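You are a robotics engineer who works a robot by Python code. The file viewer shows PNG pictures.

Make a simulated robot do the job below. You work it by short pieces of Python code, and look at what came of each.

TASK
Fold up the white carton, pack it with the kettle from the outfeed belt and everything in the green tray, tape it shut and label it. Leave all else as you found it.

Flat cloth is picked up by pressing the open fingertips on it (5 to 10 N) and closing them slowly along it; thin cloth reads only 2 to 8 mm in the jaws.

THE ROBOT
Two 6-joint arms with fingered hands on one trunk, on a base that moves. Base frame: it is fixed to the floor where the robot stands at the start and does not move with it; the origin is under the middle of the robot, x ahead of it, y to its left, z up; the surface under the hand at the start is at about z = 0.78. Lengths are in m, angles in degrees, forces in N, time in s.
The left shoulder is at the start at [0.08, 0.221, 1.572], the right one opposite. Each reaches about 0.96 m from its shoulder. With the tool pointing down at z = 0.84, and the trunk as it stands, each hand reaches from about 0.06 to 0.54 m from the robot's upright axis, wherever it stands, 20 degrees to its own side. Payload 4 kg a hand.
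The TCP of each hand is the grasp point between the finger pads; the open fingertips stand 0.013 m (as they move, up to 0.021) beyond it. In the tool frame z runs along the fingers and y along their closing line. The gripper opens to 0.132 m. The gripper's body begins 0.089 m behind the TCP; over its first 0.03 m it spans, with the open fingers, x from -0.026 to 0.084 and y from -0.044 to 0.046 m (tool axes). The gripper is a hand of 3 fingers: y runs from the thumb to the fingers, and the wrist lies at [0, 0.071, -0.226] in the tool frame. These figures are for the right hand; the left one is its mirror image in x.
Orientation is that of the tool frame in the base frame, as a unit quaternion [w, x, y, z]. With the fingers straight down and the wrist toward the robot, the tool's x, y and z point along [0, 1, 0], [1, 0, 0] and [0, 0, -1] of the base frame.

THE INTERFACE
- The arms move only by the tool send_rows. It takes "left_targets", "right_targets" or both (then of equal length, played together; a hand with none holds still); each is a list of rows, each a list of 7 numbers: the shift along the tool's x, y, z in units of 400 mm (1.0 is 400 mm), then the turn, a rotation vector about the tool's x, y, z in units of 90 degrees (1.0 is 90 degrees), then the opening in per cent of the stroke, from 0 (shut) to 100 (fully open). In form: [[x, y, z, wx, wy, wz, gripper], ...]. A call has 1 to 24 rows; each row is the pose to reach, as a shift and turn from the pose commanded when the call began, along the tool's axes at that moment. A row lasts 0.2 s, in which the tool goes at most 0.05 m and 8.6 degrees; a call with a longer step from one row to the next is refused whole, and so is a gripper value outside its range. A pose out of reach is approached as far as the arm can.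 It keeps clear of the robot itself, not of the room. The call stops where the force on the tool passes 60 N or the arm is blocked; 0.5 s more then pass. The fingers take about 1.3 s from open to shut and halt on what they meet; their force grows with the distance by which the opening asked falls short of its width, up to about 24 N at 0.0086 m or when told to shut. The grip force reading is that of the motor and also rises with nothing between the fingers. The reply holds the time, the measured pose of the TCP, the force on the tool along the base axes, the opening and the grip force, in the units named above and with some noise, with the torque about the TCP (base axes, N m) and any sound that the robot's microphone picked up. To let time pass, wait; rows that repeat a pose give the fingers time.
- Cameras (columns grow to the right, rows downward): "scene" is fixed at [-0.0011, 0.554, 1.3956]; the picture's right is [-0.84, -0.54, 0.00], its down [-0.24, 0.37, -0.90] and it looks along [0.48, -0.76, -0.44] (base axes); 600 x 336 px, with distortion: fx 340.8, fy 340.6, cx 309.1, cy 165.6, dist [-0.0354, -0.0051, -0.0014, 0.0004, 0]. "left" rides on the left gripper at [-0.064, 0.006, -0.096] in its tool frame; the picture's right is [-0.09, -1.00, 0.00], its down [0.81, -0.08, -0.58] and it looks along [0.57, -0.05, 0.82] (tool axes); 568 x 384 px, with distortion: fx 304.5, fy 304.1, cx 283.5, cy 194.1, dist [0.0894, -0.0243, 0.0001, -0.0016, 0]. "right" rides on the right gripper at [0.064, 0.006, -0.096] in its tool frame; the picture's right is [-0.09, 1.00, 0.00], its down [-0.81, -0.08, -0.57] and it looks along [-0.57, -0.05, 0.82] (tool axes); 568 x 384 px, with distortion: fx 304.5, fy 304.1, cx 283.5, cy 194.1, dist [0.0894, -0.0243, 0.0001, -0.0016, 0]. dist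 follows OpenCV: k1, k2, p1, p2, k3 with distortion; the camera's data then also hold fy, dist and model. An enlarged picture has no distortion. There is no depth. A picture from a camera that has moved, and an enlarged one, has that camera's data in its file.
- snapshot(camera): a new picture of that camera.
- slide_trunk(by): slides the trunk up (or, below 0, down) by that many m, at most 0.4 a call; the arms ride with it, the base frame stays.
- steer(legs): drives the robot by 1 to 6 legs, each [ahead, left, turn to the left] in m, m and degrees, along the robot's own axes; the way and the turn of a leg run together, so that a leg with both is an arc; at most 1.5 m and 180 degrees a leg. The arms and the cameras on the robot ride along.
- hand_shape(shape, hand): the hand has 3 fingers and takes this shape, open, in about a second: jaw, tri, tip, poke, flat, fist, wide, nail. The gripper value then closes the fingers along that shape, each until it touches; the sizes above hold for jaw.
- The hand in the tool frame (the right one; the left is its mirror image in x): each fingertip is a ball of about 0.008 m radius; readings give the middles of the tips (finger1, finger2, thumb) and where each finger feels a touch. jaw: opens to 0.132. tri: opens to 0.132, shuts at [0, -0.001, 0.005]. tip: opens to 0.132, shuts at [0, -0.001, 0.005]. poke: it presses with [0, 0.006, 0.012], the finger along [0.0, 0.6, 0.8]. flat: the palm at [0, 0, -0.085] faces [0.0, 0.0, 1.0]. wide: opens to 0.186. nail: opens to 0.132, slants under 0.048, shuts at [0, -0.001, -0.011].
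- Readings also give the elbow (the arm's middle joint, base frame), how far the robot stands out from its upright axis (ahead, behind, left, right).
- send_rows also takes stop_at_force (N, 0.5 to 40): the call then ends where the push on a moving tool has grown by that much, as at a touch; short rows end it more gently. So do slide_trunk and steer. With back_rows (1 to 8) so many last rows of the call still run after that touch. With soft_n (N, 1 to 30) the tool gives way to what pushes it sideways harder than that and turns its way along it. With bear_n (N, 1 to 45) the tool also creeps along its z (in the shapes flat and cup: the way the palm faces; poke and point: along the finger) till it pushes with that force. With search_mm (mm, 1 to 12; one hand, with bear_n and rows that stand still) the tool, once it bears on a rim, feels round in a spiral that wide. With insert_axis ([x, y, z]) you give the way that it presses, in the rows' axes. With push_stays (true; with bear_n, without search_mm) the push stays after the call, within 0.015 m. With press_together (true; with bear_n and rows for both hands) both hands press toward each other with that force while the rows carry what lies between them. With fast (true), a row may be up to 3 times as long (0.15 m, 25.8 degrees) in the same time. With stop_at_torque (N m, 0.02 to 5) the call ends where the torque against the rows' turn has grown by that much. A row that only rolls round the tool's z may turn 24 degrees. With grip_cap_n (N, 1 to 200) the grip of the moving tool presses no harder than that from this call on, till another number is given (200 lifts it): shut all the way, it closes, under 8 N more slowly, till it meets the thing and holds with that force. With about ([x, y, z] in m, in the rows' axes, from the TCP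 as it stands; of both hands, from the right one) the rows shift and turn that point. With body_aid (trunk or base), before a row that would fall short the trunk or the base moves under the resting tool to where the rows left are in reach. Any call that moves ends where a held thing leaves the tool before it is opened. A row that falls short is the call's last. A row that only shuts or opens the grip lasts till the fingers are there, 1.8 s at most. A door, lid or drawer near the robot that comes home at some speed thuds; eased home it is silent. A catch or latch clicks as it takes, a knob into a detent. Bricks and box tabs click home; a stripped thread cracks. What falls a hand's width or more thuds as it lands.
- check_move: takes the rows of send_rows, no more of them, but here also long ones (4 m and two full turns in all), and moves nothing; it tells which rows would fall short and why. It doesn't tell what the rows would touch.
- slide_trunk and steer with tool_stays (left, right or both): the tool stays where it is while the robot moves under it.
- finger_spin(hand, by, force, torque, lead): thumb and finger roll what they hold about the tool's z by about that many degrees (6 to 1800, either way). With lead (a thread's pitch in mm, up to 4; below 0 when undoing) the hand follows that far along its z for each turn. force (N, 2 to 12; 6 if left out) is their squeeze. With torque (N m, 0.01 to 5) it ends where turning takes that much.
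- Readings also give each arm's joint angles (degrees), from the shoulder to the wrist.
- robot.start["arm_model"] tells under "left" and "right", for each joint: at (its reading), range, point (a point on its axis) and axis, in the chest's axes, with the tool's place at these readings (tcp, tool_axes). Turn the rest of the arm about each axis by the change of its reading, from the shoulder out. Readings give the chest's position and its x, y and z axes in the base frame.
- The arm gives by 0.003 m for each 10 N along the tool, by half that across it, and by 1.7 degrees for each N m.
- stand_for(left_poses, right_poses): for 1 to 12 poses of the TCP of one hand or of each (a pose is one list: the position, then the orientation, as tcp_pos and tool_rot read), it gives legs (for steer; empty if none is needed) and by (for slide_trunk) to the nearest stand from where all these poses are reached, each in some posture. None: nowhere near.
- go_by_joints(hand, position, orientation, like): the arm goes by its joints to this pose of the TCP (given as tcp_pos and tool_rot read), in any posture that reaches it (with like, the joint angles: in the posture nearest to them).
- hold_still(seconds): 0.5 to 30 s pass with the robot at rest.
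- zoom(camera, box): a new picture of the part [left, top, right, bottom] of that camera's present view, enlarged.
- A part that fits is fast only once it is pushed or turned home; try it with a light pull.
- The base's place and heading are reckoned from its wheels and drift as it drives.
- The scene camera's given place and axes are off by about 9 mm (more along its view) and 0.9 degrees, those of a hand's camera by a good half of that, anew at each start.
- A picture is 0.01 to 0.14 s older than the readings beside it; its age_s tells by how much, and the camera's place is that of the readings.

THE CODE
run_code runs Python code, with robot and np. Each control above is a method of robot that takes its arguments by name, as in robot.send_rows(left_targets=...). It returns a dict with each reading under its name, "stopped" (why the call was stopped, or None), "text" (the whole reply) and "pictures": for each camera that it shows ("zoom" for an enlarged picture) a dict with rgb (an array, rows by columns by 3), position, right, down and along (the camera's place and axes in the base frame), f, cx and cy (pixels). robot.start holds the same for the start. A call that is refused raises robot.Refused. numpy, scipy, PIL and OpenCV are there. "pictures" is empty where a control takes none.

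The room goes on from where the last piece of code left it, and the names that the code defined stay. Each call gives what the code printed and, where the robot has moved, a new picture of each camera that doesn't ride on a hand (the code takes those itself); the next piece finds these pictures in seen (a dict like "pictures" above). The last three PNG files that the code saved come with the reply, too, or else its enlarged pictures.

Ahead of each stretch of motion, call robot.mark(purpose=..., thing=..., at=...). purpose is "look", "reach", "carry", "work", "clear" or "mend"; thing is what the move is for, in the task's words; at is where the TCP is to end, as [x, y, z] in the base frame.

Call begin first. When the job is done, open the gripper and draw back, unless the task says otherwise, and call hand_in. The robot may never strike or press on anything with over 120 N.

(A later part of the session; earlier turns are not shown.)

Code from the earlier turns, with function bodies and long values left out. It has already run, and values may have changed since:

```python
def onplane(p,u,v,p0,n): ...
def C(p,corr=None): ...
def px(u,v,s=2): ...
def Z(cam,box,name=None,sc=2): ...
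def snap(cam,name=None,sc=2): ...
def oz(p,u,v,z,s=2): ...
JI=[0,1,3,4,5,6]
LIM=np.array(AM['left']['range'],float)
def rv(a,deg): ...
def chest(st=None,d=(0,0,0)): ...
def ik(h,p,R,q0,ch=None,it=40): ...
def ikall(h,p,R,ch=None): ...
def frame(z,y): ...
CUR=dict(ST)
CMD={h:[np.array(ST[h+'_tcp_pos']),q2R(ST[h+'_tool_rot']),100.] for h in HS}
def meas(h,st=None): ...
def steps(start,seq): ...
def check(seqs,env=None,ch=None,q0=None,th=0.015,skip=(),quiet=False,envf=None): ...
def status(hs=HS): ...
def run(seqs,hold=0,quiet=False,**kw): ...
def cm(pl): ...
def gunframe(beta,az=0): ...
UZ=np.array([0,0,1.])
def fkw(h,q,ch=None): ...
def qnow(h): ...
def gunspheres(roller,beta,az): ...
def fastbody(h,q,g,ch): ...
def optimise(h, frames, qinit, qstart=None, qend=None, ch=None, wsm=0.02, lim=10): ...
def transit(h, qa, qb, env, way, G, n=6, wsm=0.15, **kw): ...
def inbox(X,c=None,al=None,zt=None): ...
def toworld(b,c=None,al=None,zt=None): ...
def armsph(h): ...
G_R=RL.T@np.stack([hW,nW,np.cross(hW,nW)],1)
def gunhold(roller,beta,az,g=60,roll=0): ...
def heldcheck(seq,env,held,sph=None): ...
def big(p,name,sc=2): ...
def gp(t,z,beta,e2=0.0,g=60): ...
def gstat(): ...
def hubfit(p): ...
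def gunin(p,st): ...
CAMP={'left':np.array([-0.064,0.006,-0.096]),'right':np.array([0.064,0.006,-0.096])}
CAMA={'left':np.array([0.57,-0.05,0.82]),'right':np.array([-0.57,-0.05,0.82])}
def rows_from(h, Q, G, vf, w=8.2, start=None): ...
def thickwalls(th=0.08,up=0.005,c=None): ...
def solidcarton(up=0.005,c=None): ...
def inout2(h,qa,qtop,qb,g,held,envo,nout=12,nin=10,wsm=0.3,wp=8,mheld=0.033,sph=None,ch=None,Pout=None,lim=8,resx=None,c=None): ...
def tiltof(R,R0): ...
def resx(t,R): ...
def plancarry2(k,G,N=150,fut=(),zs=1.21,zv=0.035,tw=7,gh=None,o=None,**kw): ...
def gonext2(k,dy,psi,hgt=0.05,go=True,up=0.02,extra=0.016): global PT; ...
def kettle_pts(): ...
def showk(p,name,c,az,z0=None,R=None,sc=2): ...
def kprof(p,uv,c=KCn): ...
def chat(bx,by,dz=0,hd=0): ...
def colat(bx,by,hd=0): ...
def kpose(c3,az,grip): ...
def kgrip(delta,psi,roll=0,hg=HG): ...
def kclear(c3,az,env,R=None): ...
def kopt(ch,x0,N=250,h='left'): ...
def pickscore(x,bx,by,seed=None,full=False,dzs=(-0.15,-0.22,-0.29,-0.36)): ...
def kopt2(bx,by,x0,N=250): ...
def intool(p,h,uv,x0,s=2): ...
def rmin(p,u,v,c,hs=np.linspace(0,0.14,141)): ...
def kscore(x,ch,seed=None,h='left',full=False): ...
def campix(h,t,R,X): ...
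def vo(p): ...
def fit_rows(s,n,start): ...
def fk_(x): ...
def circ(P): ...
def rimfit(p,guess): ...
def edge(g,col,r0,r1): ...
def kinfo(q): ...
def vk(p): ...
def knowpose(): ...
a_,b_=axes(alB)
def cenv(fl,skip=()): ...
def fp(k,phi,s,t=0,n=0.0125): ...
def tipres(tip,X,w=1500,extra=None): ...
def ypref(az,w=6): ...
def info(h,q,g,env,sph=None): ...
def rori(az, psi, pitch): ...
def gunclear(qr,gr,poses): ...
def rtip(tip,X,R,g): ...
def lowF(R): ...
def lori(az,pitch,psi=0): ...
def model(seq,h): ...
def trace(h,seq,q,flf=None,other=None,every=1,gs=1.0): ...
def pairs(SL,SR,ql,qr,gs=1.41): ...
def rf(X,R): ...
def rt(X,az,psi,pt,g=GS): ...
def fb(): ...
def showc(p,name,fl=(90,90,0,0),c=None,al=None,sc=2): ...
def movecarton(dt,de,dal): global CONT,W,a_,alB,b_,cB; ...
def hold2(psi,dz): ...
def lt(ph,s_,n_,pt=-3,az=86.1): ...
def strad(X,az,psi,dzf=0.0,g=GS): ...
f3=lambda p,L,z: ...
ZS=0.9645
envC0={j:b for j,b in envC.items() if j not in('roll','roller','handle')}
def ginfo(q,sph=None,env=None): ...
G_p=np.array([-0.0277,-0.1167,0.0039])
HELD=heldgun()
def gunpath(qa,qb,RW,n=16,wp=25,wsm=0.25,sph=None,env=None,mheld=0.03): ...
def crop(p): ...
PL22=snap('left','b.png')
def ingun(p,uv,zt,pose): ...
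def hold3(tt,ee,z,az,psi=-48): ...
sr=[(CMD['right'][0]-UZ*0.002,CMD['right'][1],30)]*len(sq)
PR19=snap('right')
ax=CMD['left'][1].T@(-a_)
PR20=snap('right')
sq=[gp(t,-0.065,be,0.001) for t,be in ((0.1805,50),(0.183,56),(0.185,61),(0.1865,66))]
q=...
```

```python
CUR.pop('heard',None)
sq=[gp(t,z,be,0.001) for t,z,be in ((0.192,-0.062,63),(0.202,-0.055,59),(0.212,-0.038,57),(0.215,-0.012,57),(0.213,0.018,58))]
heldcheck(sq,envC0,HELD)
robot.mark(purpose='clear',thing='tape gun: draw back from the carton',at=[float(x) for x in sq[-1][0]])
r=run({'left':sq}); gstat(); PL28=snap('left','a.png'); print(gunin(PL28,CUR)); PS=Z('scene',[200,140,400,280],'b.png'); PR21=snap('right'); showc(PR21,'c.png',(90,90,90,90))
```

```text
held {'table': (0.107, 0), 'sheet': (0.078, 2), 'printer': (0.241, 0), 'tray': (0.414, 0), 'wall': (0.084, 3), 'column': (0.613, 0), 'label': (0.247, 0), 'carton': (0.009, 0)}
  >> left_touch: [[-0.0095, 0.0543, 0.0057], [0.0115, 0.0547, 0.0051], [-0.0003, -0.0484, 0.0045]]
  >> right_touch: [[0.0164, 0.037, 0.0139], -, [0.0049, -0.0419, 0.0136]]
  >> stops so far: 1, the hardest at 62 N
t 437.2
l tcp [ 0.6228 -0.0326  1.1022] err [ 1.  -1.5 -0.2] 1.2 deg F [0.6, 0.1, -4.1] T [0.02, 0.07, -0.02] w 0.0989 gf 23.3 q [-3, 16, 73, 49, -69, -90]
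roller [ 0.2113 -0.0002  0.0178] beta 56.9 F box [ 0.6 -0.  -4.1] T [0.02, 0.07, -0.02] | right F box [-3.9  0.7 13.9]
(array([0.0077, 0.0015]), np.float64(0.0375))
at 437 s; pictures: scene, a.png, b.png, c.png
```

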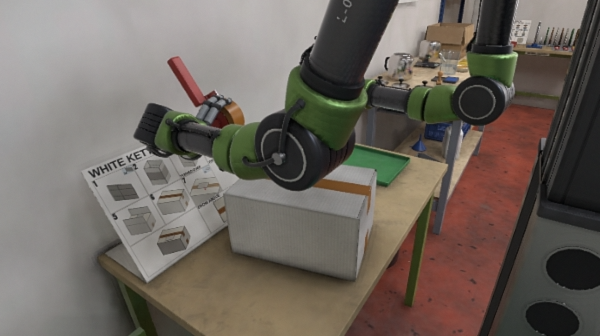

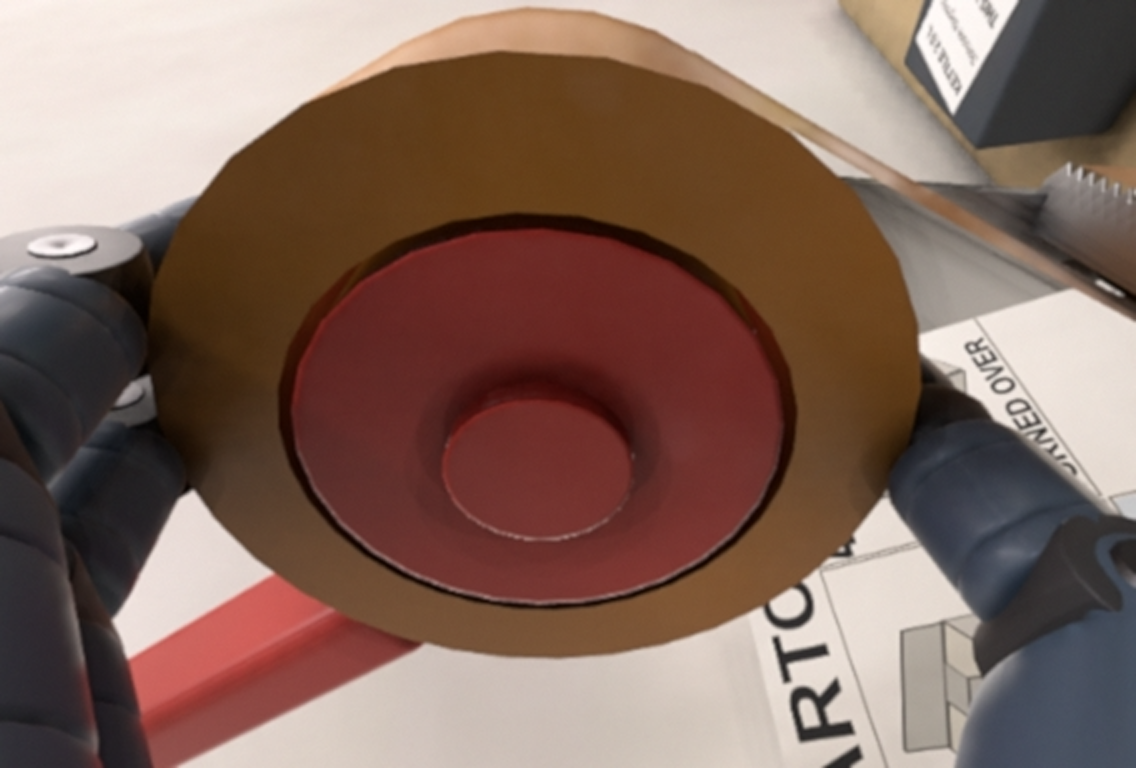

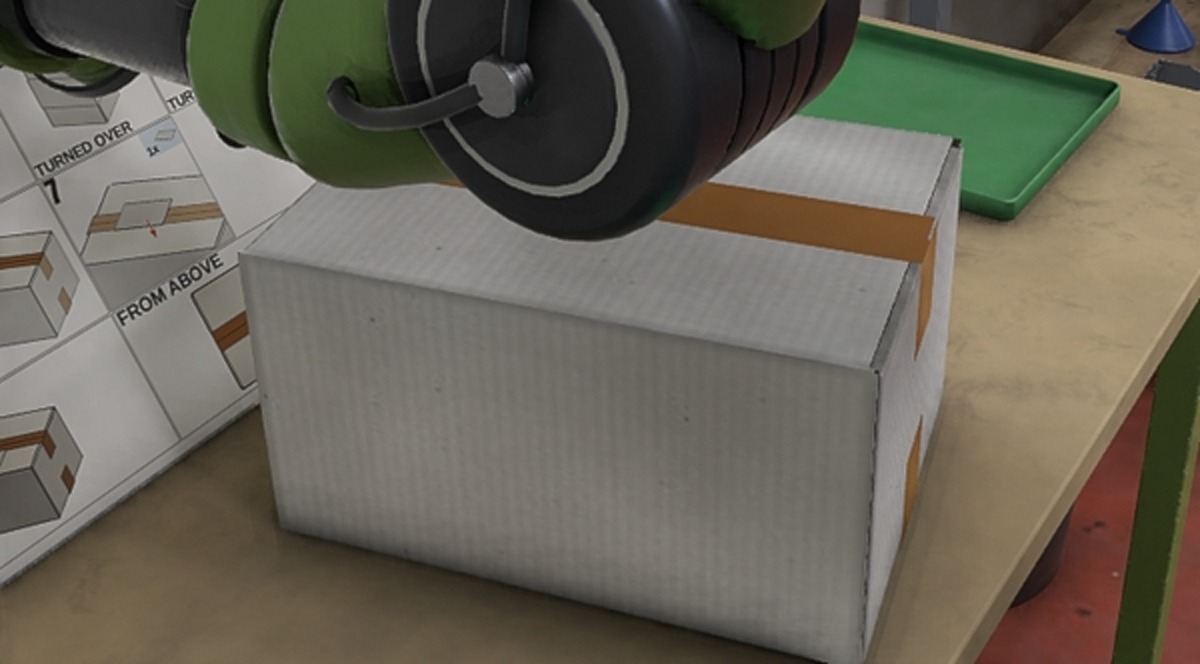

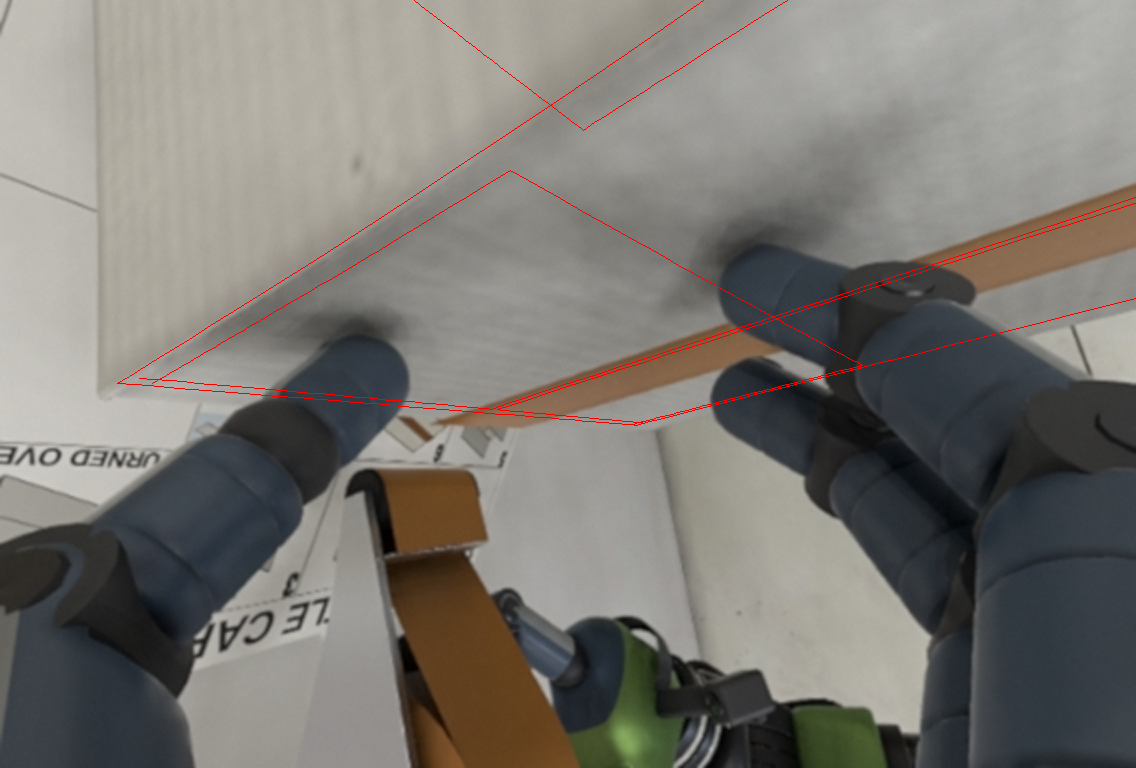

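```python
import inspect
from PIL import Image
S0=robot.snapshot(camera='scene')['pictures']['scene']; R0=robot.snapshot(camera='right')['pictures']['right']; L0=robot.snapshot(camera='left')['pictures']['left']
import cv2
for n,p in (('s',S0),('r',R0),('l',L0)): Image.fromarray(cv2.resize(p['rgb'],None,fx=2,fy=2,interpolation=cv2.INTER_CUBIC)).save('/tmp/now_%s.png'%n)
status()
```

```text
l tcp [ 0.6228 -0.0326  1.1022] err [ 1.  -1.5 -0.2] 1.2 deg F [0.6, 0.1, -4.1] T [0.02, 0.07, -0.02] w 0.0989 gf 23.3 q [-3, 16, 73, 49, -69, -90]
r tcp [ 0.4995 -0.1498  0.9825] err [1.2 0.7 6.1] 0.7 deg F [-4.0, -0.1, 13.9] T [-0.03, -0.24, -0.01] w 0.0565 gf 0.0 q [8, -10, 100, 31, -46, -162]
at 437 s; pictures: now_s.png, now_r.png, now_l.png
```

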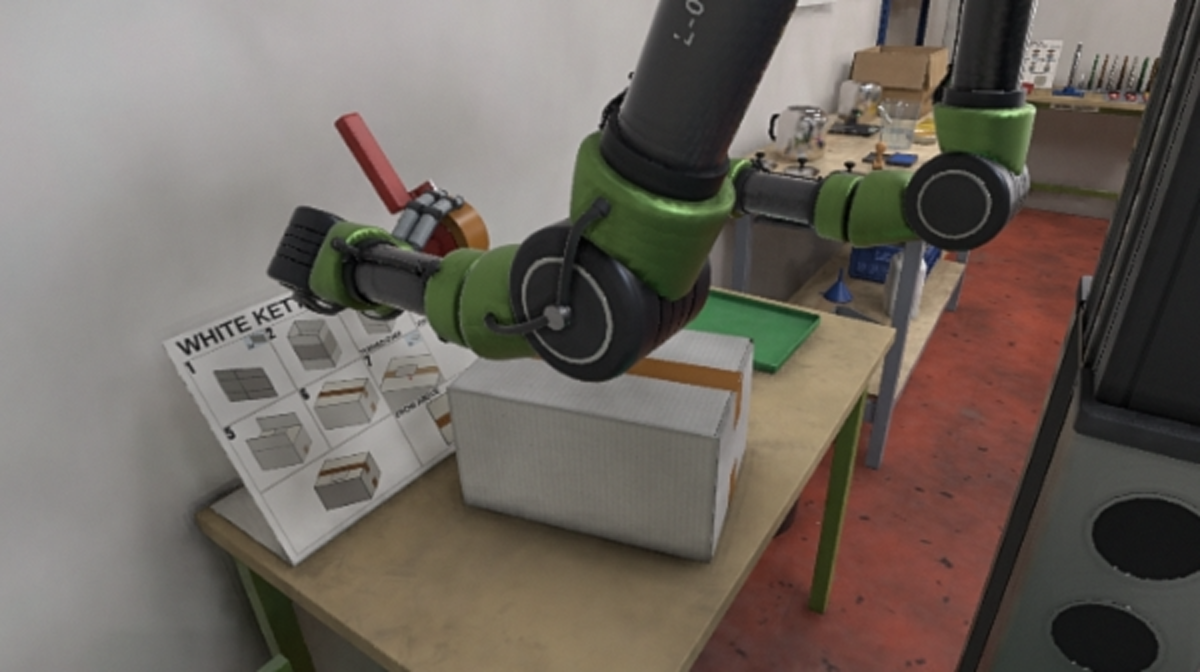

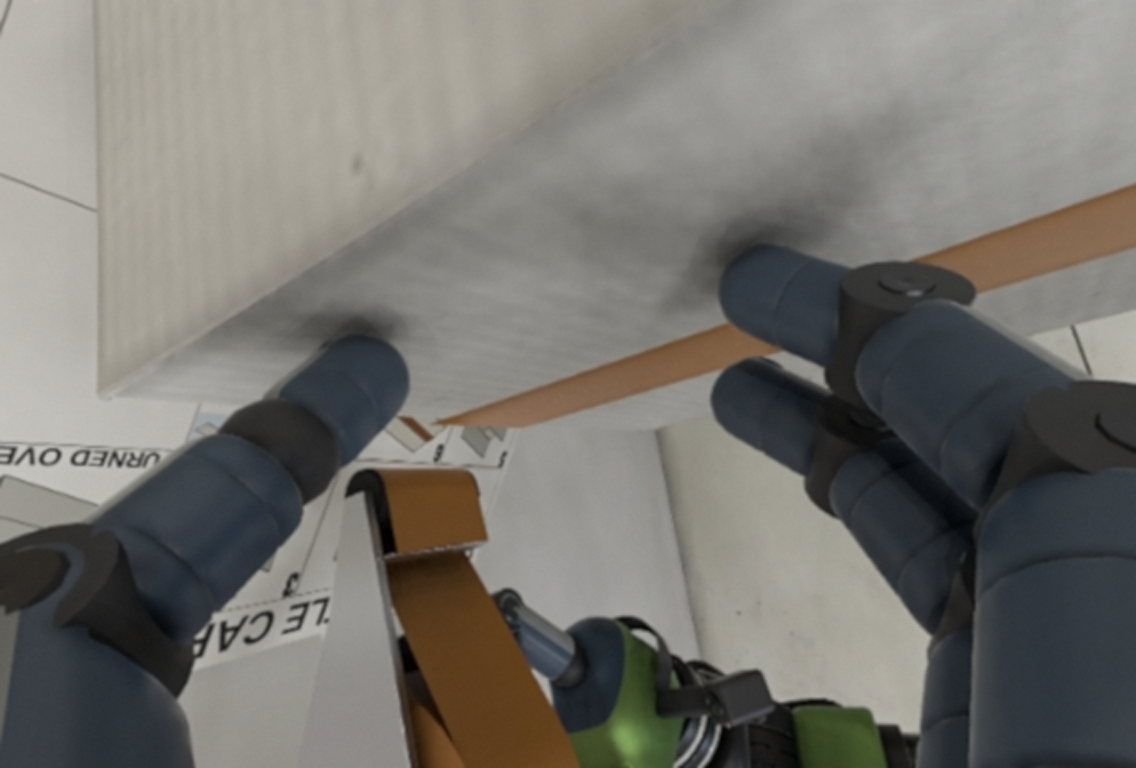

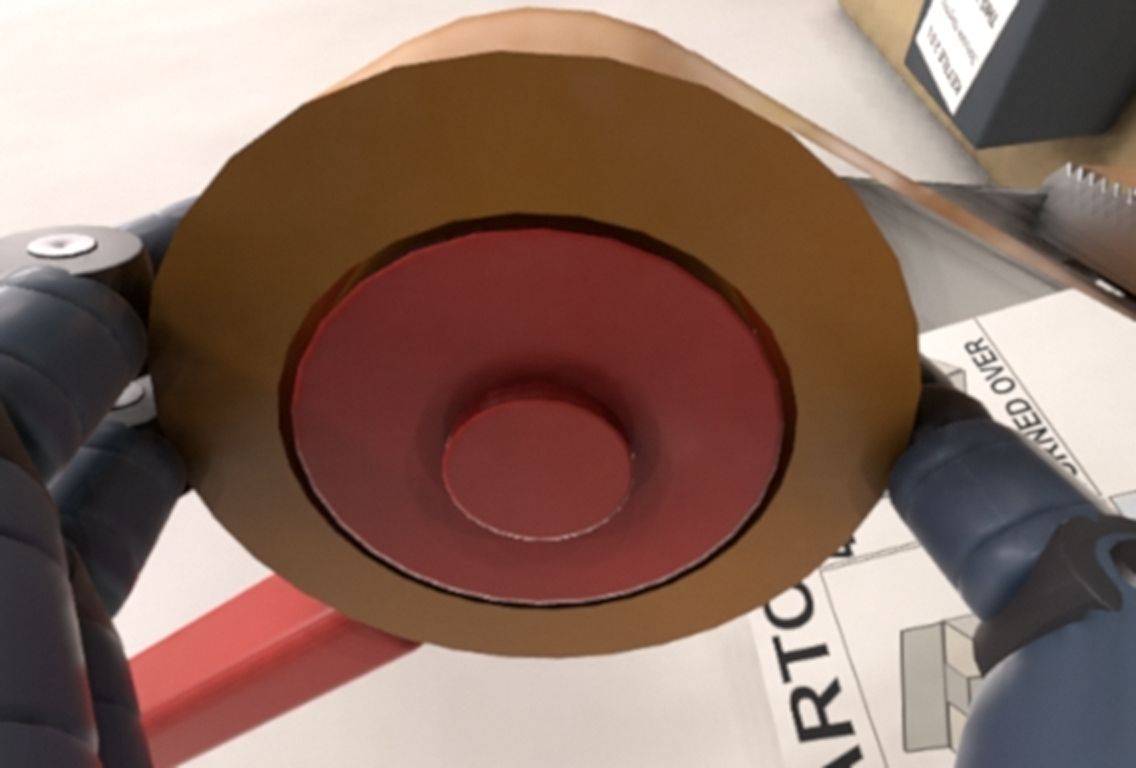

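```python
ZL=Z('left',[410,0,568,106],'/tmp/zl.png',2)
print(ZL['rgb'].shape)
pr=snap('right'); q=C(pr); print('right cam box',inbox(q['position'],zt=ZS).round(3),'along',np.round([q['along']@a_,q['along']@b_,q['along'][2]],2))
print(meas('right')[1].round(2)); print(CAMP,CAMA)
import glob,os
fs=sorted(glob.glob('/tmp/*.png'),key=os.path.getmtime); print(len(fs)); print([os.path.basename(f) for f in fs][:400]); print(os.getcwd()); fs=sorted(glob.glob('*.png'),key=os.path.getmtime); print(fs)
```

```text
(383, 568, 3)
right cam box [[ 0.006 -0.171  0.048]] along [ 0.56  0.8  -0.22]
[[-0.33 -0.93  0.17]
 [-0.67  0.36  0.66]
 [-0.67  0.1  -0.73]]
{'left': array([-0.064,  0.006, -0.096]), 'right': array([ 0.064,  0.006, -0.096])} {'left': array([ 0.57, -0.05,  0.82]), 'right': array([-0.57, -0.05,  0.82])}
4
['now_s.png', 'now_r.png', 'now_l.png', 'zl.png']
/workdir/runs/start0
['l.png', 'r.png', 'z.png', 'z1.png', 'z2.png', 'z3.png', 'z4.png', 'z5.png', 'z6.png', 't2.png', 't3.png', 'z7.png', 'z8.png', 'z9.png', 't.png', 'a.png', 'b.png', 'c.png']
at 437 s; pictures: zl.png
```

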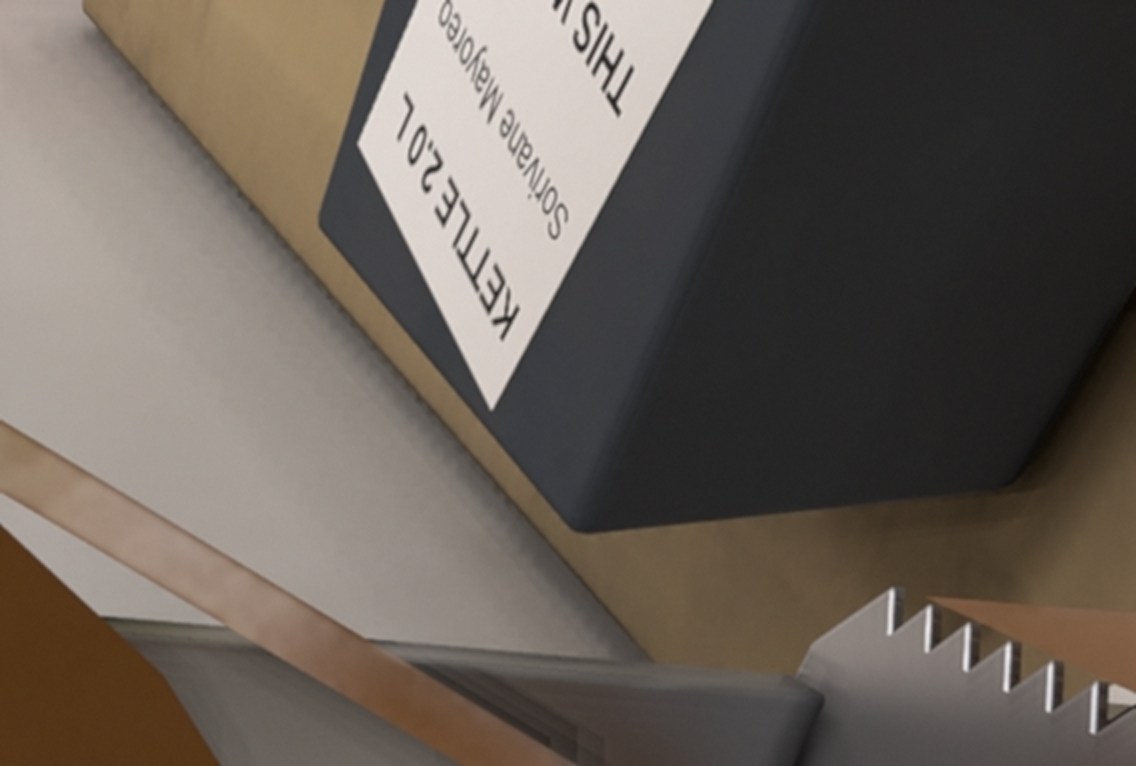

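```python
ch=chest(CUR); print(ch[0])
LS=armsph('left'); pl_,Rl_=meas('left'); LSg=(np.vstack([LS[0],pl_+HELD[0]@Rl_.T]),np.r_[LS[1],HELD[1]])
Xw=toworld([0.1665,0,-0.05],zt=ZS)
qr=qnow('right'); print(qr.round(0))
def lookres(tmin):
    def res(t,R):
        c=t+R@CAMP['right']; cb=inbox(c,zt=ZS)[0]; v=Xw-c; d=np.linalg.norm(v); al=R@CAMA['right']/np.linalg.norm(CAMA['right'])
        an=np.degrees(np.arccos(np.clip(v@al/d,-1,1))); inc=(cb[0]-0.1665)/d
        return np.r_[max(0,an-20)*0.6,max(0,tmin-inc)*120,max(0,d-0.36)*100]
    return res
for inc in (0.25,0.33):
    Q,c=optimise('right',[dict(g=42,env=envC0,res=lookres(inc),mtip=0.03,mf=0.03,m=0.035,marm=0.04,sph=LSg)],[qr+np.array([-30,0,0,-40,0,0,20])],qr,None,wsm=0.03)
    q=Q[0]; t,R=fkw('right',q); print(c,t.round(3),info('right',q,42,envC0,LSg)); print(' cam',inbox(t+R@CAMP['right'],zt=ZS).round(3),campix('right',t,R,[Xw,[0.69,-0.37,0.863]]).round(0)); print(R.round(2))
print('label pinch')
for dz in (0,-0.1,-0.2):
  for pit in (0,15,25):
    for yaw in (0,-15,15):
        z=rv(UZ,yaw)@np.array([np.cos(np.radians(pit)),0,-np.sin(np.radians(pit))]); R=frame(z,UZ)
        c2=(ch[0]+[0,0,dz],ch[1]); s=ikall('right',np.array([0.632,-0.37,0.863]),R,c2)
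        print(dz,pit,yaw,[q[JI].round().astype(int).tolist() for q in s])
print(LIM)
```

```text
[ 0.0035 -0.0055  1.5699]
[   8.   -9.    0.   98.   31.  -47. -162.]
10.246353343187266 [ 0.679 -0.121  1.049] [ 0.251 -0.095  0.085] q [5, 14, 75, -102, 62, -101] az -121 ypitch -37 psi 15 | carton fing 0.075 | tip carton 0.077 | arm 0.035
 cam [[ 0.238 -0.172  0.17 ]] [[ 356.  280.]
 [1338. -217.]]
[[ 0.83 -0.25  0.5 ]
 [-0.49 -0.75  0.43]
 [ 0.27 -0.61 -0.75]]
5.595224807981469 [ 0.693 -0.119  1.045] [ 0.265 -0.096  0.082] q [-11, 40, 52, -10, -68, -162] az 162 ypitch 14 psi 2 | sheet thumb 0.045 | tip sheet 0.046 | arm 0.035
 cam [[ 0.263 -0.159  0.178]] [[ 387.  146.]
 [  73. -522.]]
[[-0.1  -0.97 -0.24]
 [-0.99  0.1  -0.01]
 [ 0.03  0.24 -0.97]]
label pinch
0 0 0 []
0 0 -15 []
0 0 15 []
0 15 0 [[22, 13, 43, 30, -26, -46], [22, 13, 43, -150, 26, 134]]
0 15 -15 [[14, 11, 46, -1, -22, 2], [14, 11, 46, 179, 22, -178]]
0 15 15 [[28, 20, 31, 46, -33, -79], [28, 20, 31, -134, 33, 101]]
0 25 0 [[21, 13, 50, 13, -40, -29], [21, 13, 50, -167, 40, 151]]
0 25 -15 [[14, 11, 52, 0, -38, 1], [14, 11, 52, 180, 38, -179]]
0 25 15 [[26, 18, 42, 24, -43, -56], [26, 18, 42, -156, 43, 124]]
-0.1 0 0 [[24, 3, 65, 43, -27, -55], [24, 3, 65, -137, 27, 125]]
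-0.1 0 -15 [[14, 1, 67, -2, -18, 2], [14, 1, 67, 178, 18, -178]]
-0.1 0 15 [[31, 9, 58, 56, -42, -81], [31, 9, 58, -124, 42, 99]]
-0.1 15 0 [[22, 3, 75, 17, -46, -31], [22, 3, 75, -163, 46, 149]]
-0.1 15 -15 [[14, 1, 77, -1, -43, 1], [14, 1, 77, 179, 43, -179]]
-0.1 15 15 [[28, 7, 70, 29, -54, -56], [28, 7, 70, -151, 54, 124]]
-0.1 25 0 [[21, 5, 78, 10, -60, -24], [21, 5, 78, -170, 60, 156]]
-0.1 25 -15 [[14, 4, 80, 0, -59, 1], [14, 4, 80, 180, 59, -179]]
-0.1 25 15 [[26, 9, 73, 18, -64, -46], [26, 9, 73, -162, 64, 134]]
-0.2 0 0 [[24, -3, 89, 27, -42, -37], [24, -3, 89, -153, 42, 143]]
-0.2 0 -15 [[14, -5, 91, -1, -36, 1], [14, -5, 91, 179, 36, -179]]
-0.2 0 15 [[31, 2, 83, 42, -55, -62], [31, 2, 83, -138, 55, 118]]
-0.2 15 0 [[22, 0, 95, 14, -63, -25], [22, 0, 95, -166, 63, 155]]
-0.2 15 -15 [[14, -2, 97, 0, -61, 1], [14, -2, 97, 180, 61, -179]]
-0.2 15 15 [[28, 4, 90, 25, -70, -47], [28, 4, 90, -155, 70, 133]]
-0.2 25 0 [[21, 4, 96, 9, -77, -21], [21, 4, 96, -171, 77, 159]]
-0.2 25 -15 [[14, 2, 98, 0, -76, 1], [14, 2, 98, 180, 76, -179]]
-0.2 25 15 [[26, 7, 92, 16, -81, -41], [26, 7, 92, -164, 81, 139]]
[[-107.  107.]
 [ -66.  124.]
 [   0.    0.]
 [   2.  147.]
 [-164.  164.]
 [-115.  115.]
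 [-172.  172.]]
at 437 s; pictures: none, as the robot has not moved
```

```python
Q,c=optimise('right',[dict(g=42,env=envC0,res=lookres(0.29),mtip=0.03,mf=0.03,m=0.035,marm=0.04,sph=LSg)],[np.array([-11,40,0,52,-10,-68,-162.])],qr,None,wsm=0.04)
qLook=Q[0]; t,R=fkw('right',qLook); print(c,t.round(3),info('right',qLook,42,envC0,LSg)); print(' cam',inbox(t+R@CAMP['right'],zt=ZS).round(3),campix('right',t,R,[Xw]).round(0))
p0,R0_,g0=CMD['right']; pUp=p0+UZ*0.04-b_*0.012+a_*0.008
qUp=ik('right',pUp,R0_,qr,ch)[0]
Qs,Gs=transit('right',qUp,qLook,envC0,[],[42,42],n=5,sph=LSg,mtip=0.028,mf=0.028)
for q in Qs: print(info('right',q,42,envC0,LSg))
seq=[(p0+UZ*0.012,R0_,30),(p0+UZ*0.026-b_*0.005+a_*0.002,R0_,30)]+rows_from('right',[ik('right',p0+UZ*0.026-b_*0.005+a_*0.002,R0_,qr,ch)[0]]+Qs[1:],30,lambda p:0.04,w=7.5)
print(len(seq),steps(CMD['right'],seq)); check({'right':model(seq,'right')},env=envC0); print(cm({'right':seq}))
```

```text
7.988646305529273 [ 0.685 -0.12   1.045] [ 0.257 -0.095  0.081] q [-11, 35, 60, -8, -68, -162] az 162 ypitch 11 psi -0 | sheet thumb 0.054 | tip sheet 0.053 | arm 0.035
 cam [[ 0.249 -0.16   0.175]] [[388. 144.]]
[ 0.076 -0.098  0.053] q [10, -8, 103, 29, -53, -160] az 147 ypitch 6 psi -42 | carton fing 0.047 | tip carton 0.035 | arm 0.125
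[ 0.116 -0.106  0.046] q [6, 0, 97, 24, -55, -162] az 152 ypitch 5 psi -35 | carton fing 0.041 | tip carton 0.028 | arm 0.106
[ 0.154 -0.113  0.045] q [3, 8, 90, 18, -58, -164] az 156 ypitch 4 psi -27 | carton fing 0.042 | tip carton 0.028 | arm 0.093
[ 0.183 -0.114  0.043] q [-1, 15, 82, 11, -60, -165] az 159 ypitch 6 psi -20 | carton fing 0.043 | tip carton 0.028 | arm 0.077
[ 0.209 -0.111  0.048] q [-4, 22, 75, 5, -63, -165] az 161 ypitch 8 psi -13 | carton fing 0.051 | tip carton 0.035 | arm 0.061
[ 0.234 -0.106  0.06 ] q [-7, 28, 67, -2, -65, -164] az 162 ypitch 10 psi -6 | sheet thumb 0.062 | tip carton 0.057 | arm 0.048
[ 0.257 -0.095  0.081] q [-11, 35, 60, -8, -68, -162] az 162 ypitch 11 psi -0 | sheet thumb 0.054 | tip sheet 0.053 | arm 0.035
9 (np.float64(0.036772549503711706), np.float64(6.908131744947068))
right 9 rows; margin (np.float64(7.1), 'J7', 6) ikerr 0.0001 dq 8 end [-11, 35, 60, -8, -68, -162] {'carton': (0.007, 'tip', 0)}
True
at 437 s; pictures: scene
```

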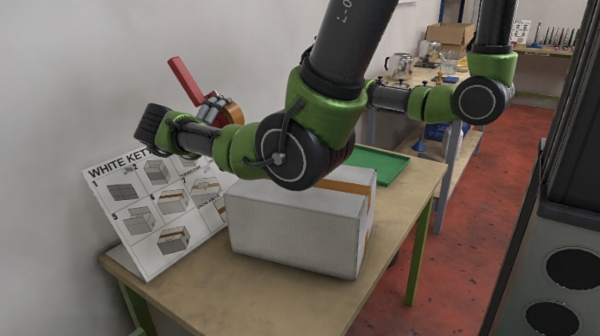

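```python
def lookres2(tmin,uv,tol=(70,25)):
    def res(t,R):
        c=t+R@CAMP['right']; cb=inbox(c,zt=ZS)[0]; v=Xw-c; d=np.linalg.norm(v); inc=(cb[0]-0.1665)/d; u=campix('right',t,R,[Xw])[0]
        return np.r_[np.maximum(0,abs(u-uv)-np.array(tol))*0.1,max(0,tmin-inc)*120,max(0,d-0.36)*100]
    return res
Q,c=optimise('right',[dict(g=42,env=envC0,res=lookres2(0.28,(290,60)),mtip=0.03,mf=0.03,m=0.035,marm=0.04,sph=LSg)],[np.array([-11,40,0,52,-10,-58,-162.])],qr,None,wsm=0.04)
qLook=Q[0]; t,R=fkw('right',qLook); print(c,t.round(3),info('right',qLook,42,envC0,LSg)); print(' cam',inbox(t+R@CAMP['right'],zt=ZS).round(3),campix('right',t,R,[Xw,toworld([0.1665,0,0],zt=ZS),toworld([0.1665,0,-0.18],zt=ZS)]).round(0))
Qs,Gs=transit('right',qUp,qLook,envC0,[],[42,42],n=5,sph=LSg,mtip=0.028,mf=0.028)
for q in Qs: print(info('right',q,42,envC0,LSg))
seq=[(p0+UZ*0.012,R0_,30),(p0+UZ*0.026-b_*0.005+a_*0.002,R0_,30)]+rows_from('right',[ik('right',p0+UZ*0.026-b_*0.005+a_*0.002,R0_,qr,ch)[0]]+Qs[1:],30,lambda p:0.04,w=7.5)
print(len(seq),steps(CMD['right'],seq)); check({'right':model(seq,'right')},env=envC0); print(cm({'right':seq}))
```

```text
7.199537576960873 [ 0.698 -0.113  1.092] [ 0.271 -0.091  0.128] q [-4, 38, 61, 12, -72, -162] az 162 ypitch 16 psi -19 | sheet thumb 0.064 | tip sheet 0.064 | arm 0.035
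 cam [[ 0.255 -0.184  0.194]] [[363.  34.]
 [391.  63.]
 [312. -20.]]
[ 0.076 -0.098  0.053] q [10, -8, 103, 29, -53, -160] az 147 ypitch 6 psi -42 | carton fing 0.047 | tip carton 0.035 | arm 0.125
[ 0.112 -0.102  0.048] q [7, 0, 96, 26, -56, -160] az 150 ypitch 7 psi -38 | carton thumb 0.042 | tip carton 0.030 | arm 0.105
[ 0.147 -0.105  0.05 ] q [5, 8, 89, 23, -59, -161] az 153 ypitch 9 psi -34 | carton thumb 0.045 | tip carton 0.033 | arm 0.087
[ 0.182 -0.106  0.059] q [3, 15, 82, 21, -63, -161] az 156 ypitch 11 psi -30 | carton fing 0.059 | tip carton 0.045 | arm 0.065
[ 0.214 -0.103  0.076] q [1, 23, 75, 18, -66, -161] az 158 ypitch 12 psi -27 | carton fing 0.078 | tip carton 0.064 | arm 0.048
[ 0.244 -0.099  0.099] q [-1, 30, 68, 15, -69, -162] az 160 ypitch 14 psi -23 | sheet thumb 0.071 | tip sheet 0.071 | arm 0.039
[ 0.271 -0.091  0.128] q [-4, 38, 61, 12, -72, -162] az 162 ypitch 16 psi -19 | sheet thumb 0.064 | tip sheet 0.064 | arm 0.035
8 (np.float64(0.03849562531065716), np.float64(5.534931147610058))
right 8 rows; margin (np.float64(9.8), 'J7', 7) ikerr 0.0000 dq 8 end [-4, 38, 61, 12, -72, -162] {'carton': (0.007, 'tip', 0)}
True
at 437 s; pictures: scene
```

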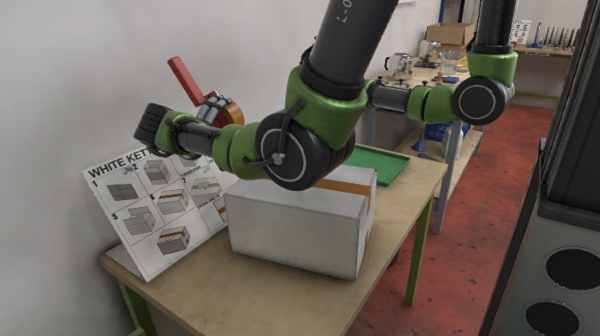

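```python
def lookres3(t,R):
    cb=inbox(t+R@CAMP['right'],zt=ZS)[0]; return np.r_[lookres2(0.28,(290,72),(70,15))(t,R),max(0,cb[2]-0.15)*60]
Q,c=optimise('right',[dict(g=42,env=envC0,res=lookres3,mtip=0.03,mf=0.03,m=0.035,marm=0.04,sph=LSg)],[qLook],qr,None,wsm=0.04)
qLook=Q[0]; t,R=fkw('right',qLook); print(c,t.round(3),info('right',qLook,42,envC0,LSg)); print(' cam',inbox(t+R@CAMP['right'],zt=ZS).round(3),campix('right',t,R,[Xw,toworld([0.1665,0,0],zt=ZS)]).round(0))
Qs,Gs=transit('right',qUp,qLook,envC0,[],[42,42],n=5,sph=LSg,mtip=0.028,mf=0.028)
for q in Qs: print(info('right',q,42,envC0,LSg))
seq=[(p0+UZ*0.012,R0_,30),(p0+UZ*0.026-b_*0.005+a_*0.002,R0_,30)]+rows_from('right',[ik('right',p0+UZ*0.026-b_*0.005+a_*0.002,R0_,qr,ch)[0]]+Qs[1:],30,lambda p:0.034,w=7.5)
print(len(seq),steps(CMD['right'],seq)); check({'right':model(seq,'right')},env=envC0)
dmin=min((np.linalg.norm(fastbody('right',q,42,ch)[2][:,None]-LSg[0][None],axis=-1)-fastbody('right',q,42,ch)[3][:,None]-LSg[1][None]).min() for q in Qs)
if cm({'right':seq}) and dmin>0.03:
    robot.mark(purpose='look',thing='tape on the far wall of the white carton',at=[round(float(x),3) for x in seq[-1][0]])
    CUR.pop('heard',None); run({'right':seq})
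    PW=snap('right','a.png')
```

```text
8.122741998864738 [ 0.69  -0.117  1.056] [ 0.262 -0.093  0.092] q [-3, 38, 56, 12, -68, -162] az 161 ypitch 18 psi -19 | sheet thumb 0.050 | tip sheet 0.054 | arm 0.035
 cam [[ 0.247 -0.187  0.158]] [[365.  56.]
 [398.  90.]]
[ 0.076 -0.098  0.053] q [10, -8, 103, 29, -53, -160] az 147 ypitch 6 psi -42 | carton fing 0.047 | tip carton 0.035 | arm 0.125
[ 0.115 -0.104  0.045] q [8, 0, 96, 27, -55, -160] az 150 ypitch 7 psi -38 | carton thumb 0.041 | tip carton 0.028 | arm 0.105
[ 0.15  -0.106  0.043] q [5, 8, 88, 24, -58, -161] az 153 ypitch 9 psi -35 | carton thumb 0.040 | tip carton 0.028 | arm 0.089
[ 0.181 -0.107  0.044] q [3, 15, 80, 21, -61, -161] az 155 ypitch 11 psi -31 | carton fing 0.044 | tip carton 0.031 | arm 0.073
[ 0.21  -0.105  0.053] q [1, 23, 72, 18, -63, -162] az 157 ypitch 14 psi -27 | carton fing 0.056 | tip carton 0.042 | arm 0.058
[ 0.238 -0.1    0.069] q [-1, 30, 64, 15, -66, -162] az 159 ypitch 16 psi -23 | sheet thumb 0.061 | tip sheet 0.062 | arm 0.046
[ 0.262 -0.093  0.092] q [-3, 38, 56, 12, -68, -162] az 161 ypitch 18 psi -19 | sheet thumb 0.050 | tip sheet 0.054 | arm 0.035
9 (np.float64(0.030222923682718738), np.float64(5.529965914193888))
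right 9 rows; margin (np.float64(9.8), 'J7', 8) ikerr 0.0000 dq 8 end [-3, 38, 56, 12, -68, -162] {'carton': (0.007, 'tip', 0)}
  >> left_touch: [[-0.0093, 0.0534, 0.0051], [0.0109, 0.0548, 0.0051], [0.0003, -0.0483, 0.0046]]
  >> stops so far: 1, the hardest at 62 N
t 440.2
r tcp [ 0.6893 -0.1145  1.0573] err [-0.4  2.5  1.4] 0.2 deg F [0.5, -0.2, -0.4] T [0.0, -0.03, -0.01] w 0.0558 gf 0.1 q [-4, 36, 60, 12, -70, -161]
at 440 s; pictures: scene, a.png
```

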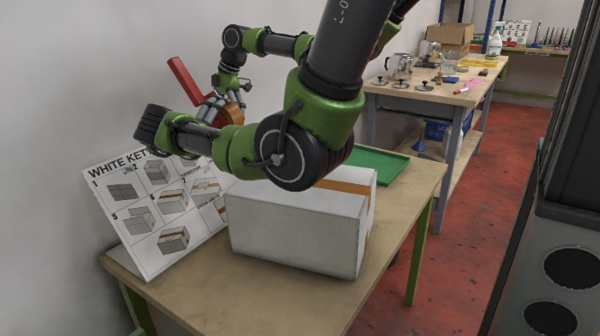

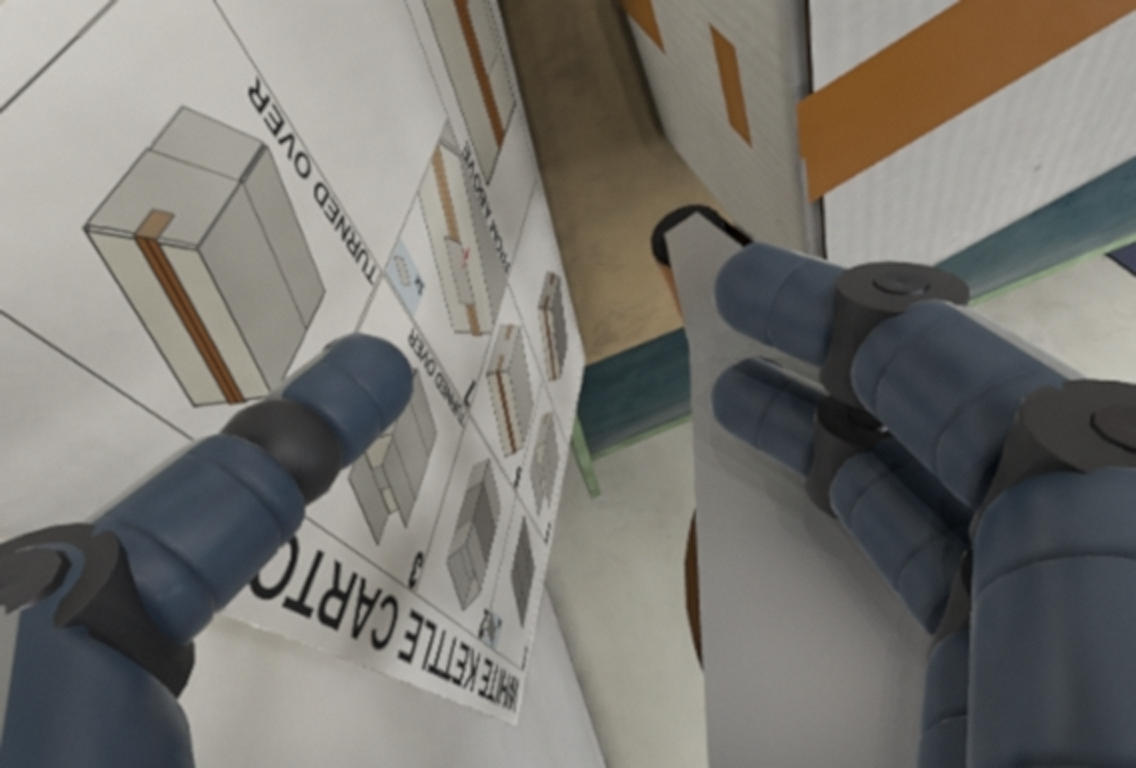

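```python
ZW=Z('right',[290,0,460,115],'a.png',2)
ZSH=Z('right',[150,0,330,200],'b.png',2)
for (u,v) in [(711,24),(733,47),(750,147),(728,122),(664,52),(624,8),(797,101),(812,202)]:
    print((u,v),inbox(onplane(C(PW),*px(u,v),toworld([0.1665,0,0],zt=ZS),a_),zt=ZS)[0].round(4), inbox(oz(PW,u,v,ZS+0.001),zt=ZS)[0].round(4))
```

```text
(711, 24) [ 0.1665 -0.021  -0.0625] [ 0.1895 -0.0662  0.001 ]
(733, 47) [ 0.1665 -0.0201 -0.0452] [ 0.1847 -0.056   0.001 ]
(750, 147) [ 0.1665  0.0284 -0.0456] [ 0.1848 -0.0187  0.001 ]
(728, 122) [ 0.1665  0.0278 -0.0655] [ 0.1903 -0.0333  0.001 ]
(664, 52) [ 0.1665  0.0288 -0.1351] [ 0.2036 -0.0672  0.001 ]
(624, 8) [ 0.1665  0.03   -0.1894] [ 0.2103 -0.084   0.001 ]
(797, 101) [ 0.1665 -0.0233 -0.0009] [ 0.1674 -0.0251  0.001 ]
(812, 202) [0.1665 0.0207 0.0039] [0.165  0.0245 0.001 ]
at 440 s; pictures: a.png, b.png
```

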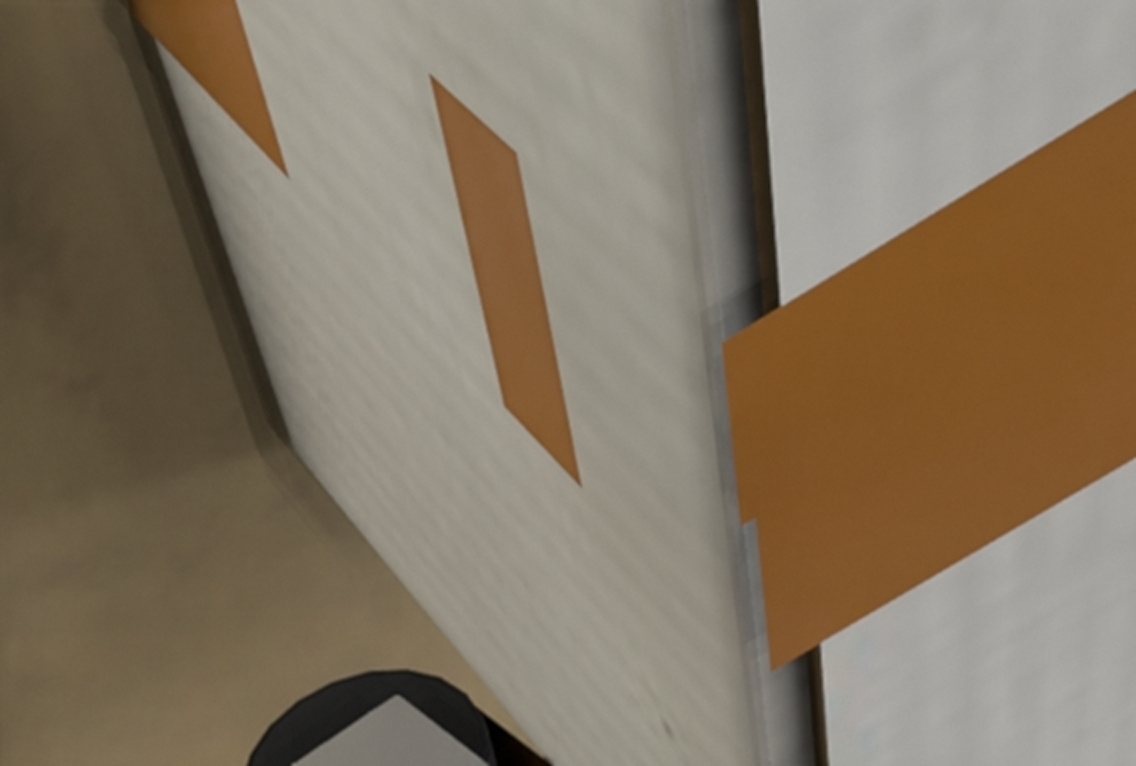

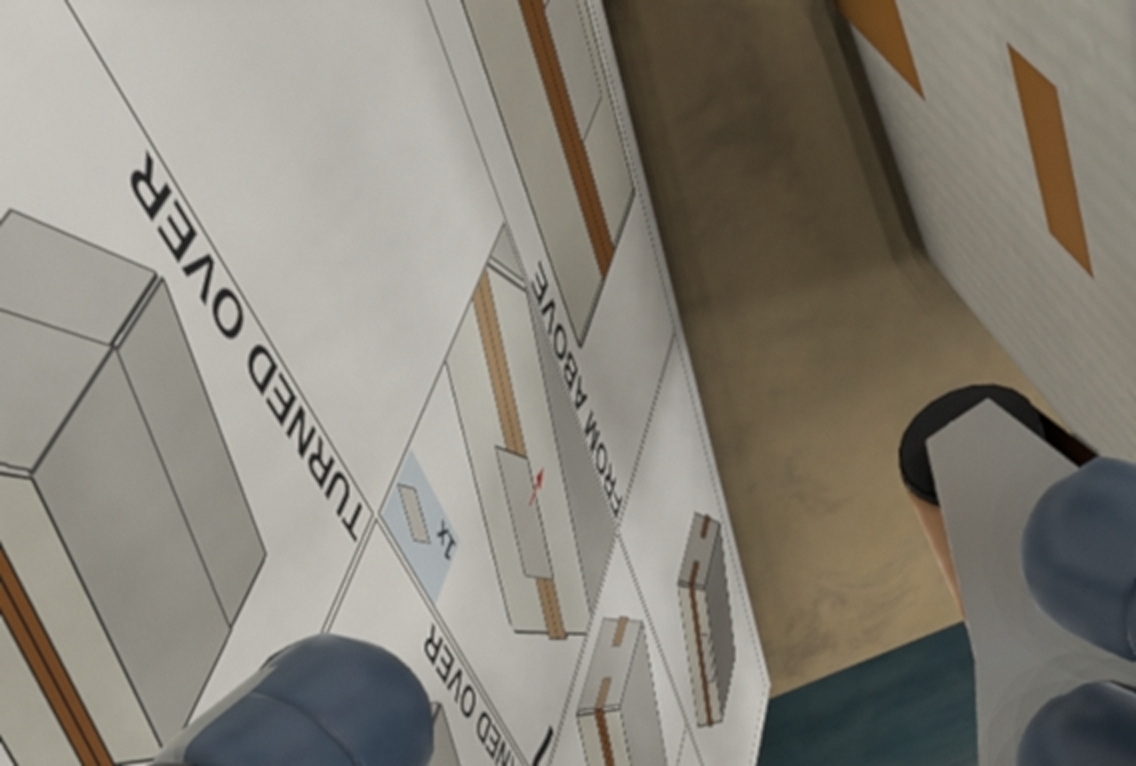

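```python
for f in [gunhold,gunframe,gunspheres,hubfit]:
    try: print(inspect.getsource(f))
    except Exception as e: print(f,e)
print(G_p,G_R)
gstat()
PLn=snap('left','b.png')
try: print(gunin(PLn,CUR))
except Exception as e: print(e)
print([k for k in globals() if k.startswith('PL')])
big(PL22,'c.png')
print(CUR['left_touch'], CUR.get('left_tips'), [k for k in CUR])
```

```text
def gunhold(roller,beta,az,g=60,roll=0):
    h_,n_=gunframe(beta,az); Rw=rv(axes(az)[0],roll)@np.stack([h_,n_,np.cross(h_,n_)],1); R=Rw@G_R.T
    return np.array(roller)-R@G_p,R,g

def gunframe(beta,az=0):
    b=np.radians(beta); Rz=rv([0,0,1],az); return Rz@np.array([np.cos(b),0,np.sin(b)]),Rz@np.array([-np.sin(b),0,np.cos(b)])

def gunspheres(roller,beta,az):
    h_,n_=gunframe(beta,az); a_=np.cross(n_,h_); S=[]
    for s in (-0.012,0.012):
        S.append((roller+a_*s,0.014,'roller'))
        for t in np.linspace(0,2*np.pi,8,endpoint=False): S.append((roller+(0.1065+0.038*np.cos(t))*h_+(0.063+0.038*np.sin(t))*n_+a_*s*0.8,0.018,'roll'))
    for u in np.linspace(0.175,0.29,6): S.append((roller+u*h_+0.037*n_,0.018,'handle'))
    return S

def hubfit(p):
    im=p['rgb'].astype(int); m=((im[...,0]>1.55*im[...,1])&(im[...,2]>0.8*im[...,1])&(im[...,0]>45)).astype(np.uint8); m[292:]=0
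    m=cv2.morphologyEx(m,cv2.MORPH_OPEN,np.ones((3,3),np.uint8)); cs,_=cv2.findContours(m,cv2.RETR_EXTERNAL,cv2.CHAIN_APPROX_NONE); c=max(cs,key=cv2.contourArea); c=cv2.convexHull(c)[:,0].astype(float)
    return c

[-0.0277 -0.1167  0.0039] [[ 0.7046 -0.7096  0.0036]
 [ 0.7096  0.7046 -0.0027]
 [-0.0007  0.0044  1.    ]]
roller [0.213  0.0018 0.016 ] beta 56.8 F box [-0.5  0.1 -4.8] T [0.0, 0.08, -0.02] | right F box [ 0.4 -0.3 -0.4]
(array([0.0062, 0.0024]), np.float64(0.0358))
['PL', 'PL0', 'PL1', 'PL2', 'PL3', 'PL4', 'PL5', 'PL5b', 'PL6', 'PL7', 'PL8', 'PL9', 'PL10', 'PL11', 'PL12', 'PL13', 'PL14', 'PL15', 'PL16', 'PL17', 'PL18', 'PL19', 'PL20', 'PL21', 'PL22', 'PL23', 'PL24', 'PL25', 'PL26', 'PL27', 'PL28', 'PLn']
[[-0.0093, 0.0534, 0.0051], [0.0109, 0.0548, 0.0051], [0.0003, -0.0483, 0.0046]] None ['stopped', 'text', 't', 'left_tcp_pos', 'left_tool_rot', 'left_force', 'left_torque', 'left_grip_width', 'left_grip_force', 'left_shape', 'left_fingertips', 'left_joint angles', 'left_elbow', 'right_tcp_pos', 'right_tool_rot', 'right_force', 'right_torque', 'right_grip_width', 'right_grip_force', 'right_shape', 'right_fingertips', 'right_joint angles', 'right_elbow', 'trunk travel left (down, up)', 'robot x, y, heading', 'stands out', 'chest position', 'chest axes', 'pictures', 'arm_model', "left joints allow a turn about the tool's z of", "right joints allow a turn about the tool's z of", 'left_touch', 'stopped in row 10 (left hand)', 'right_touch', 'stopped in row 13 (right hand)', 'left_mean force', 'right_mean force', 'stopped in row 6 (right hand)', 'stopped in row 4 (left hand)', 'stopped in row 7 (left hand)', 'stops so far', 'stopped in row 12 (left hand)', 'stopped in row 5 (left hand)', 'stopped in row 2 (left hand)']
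at 440 s; pictures: b.png, c.png
```

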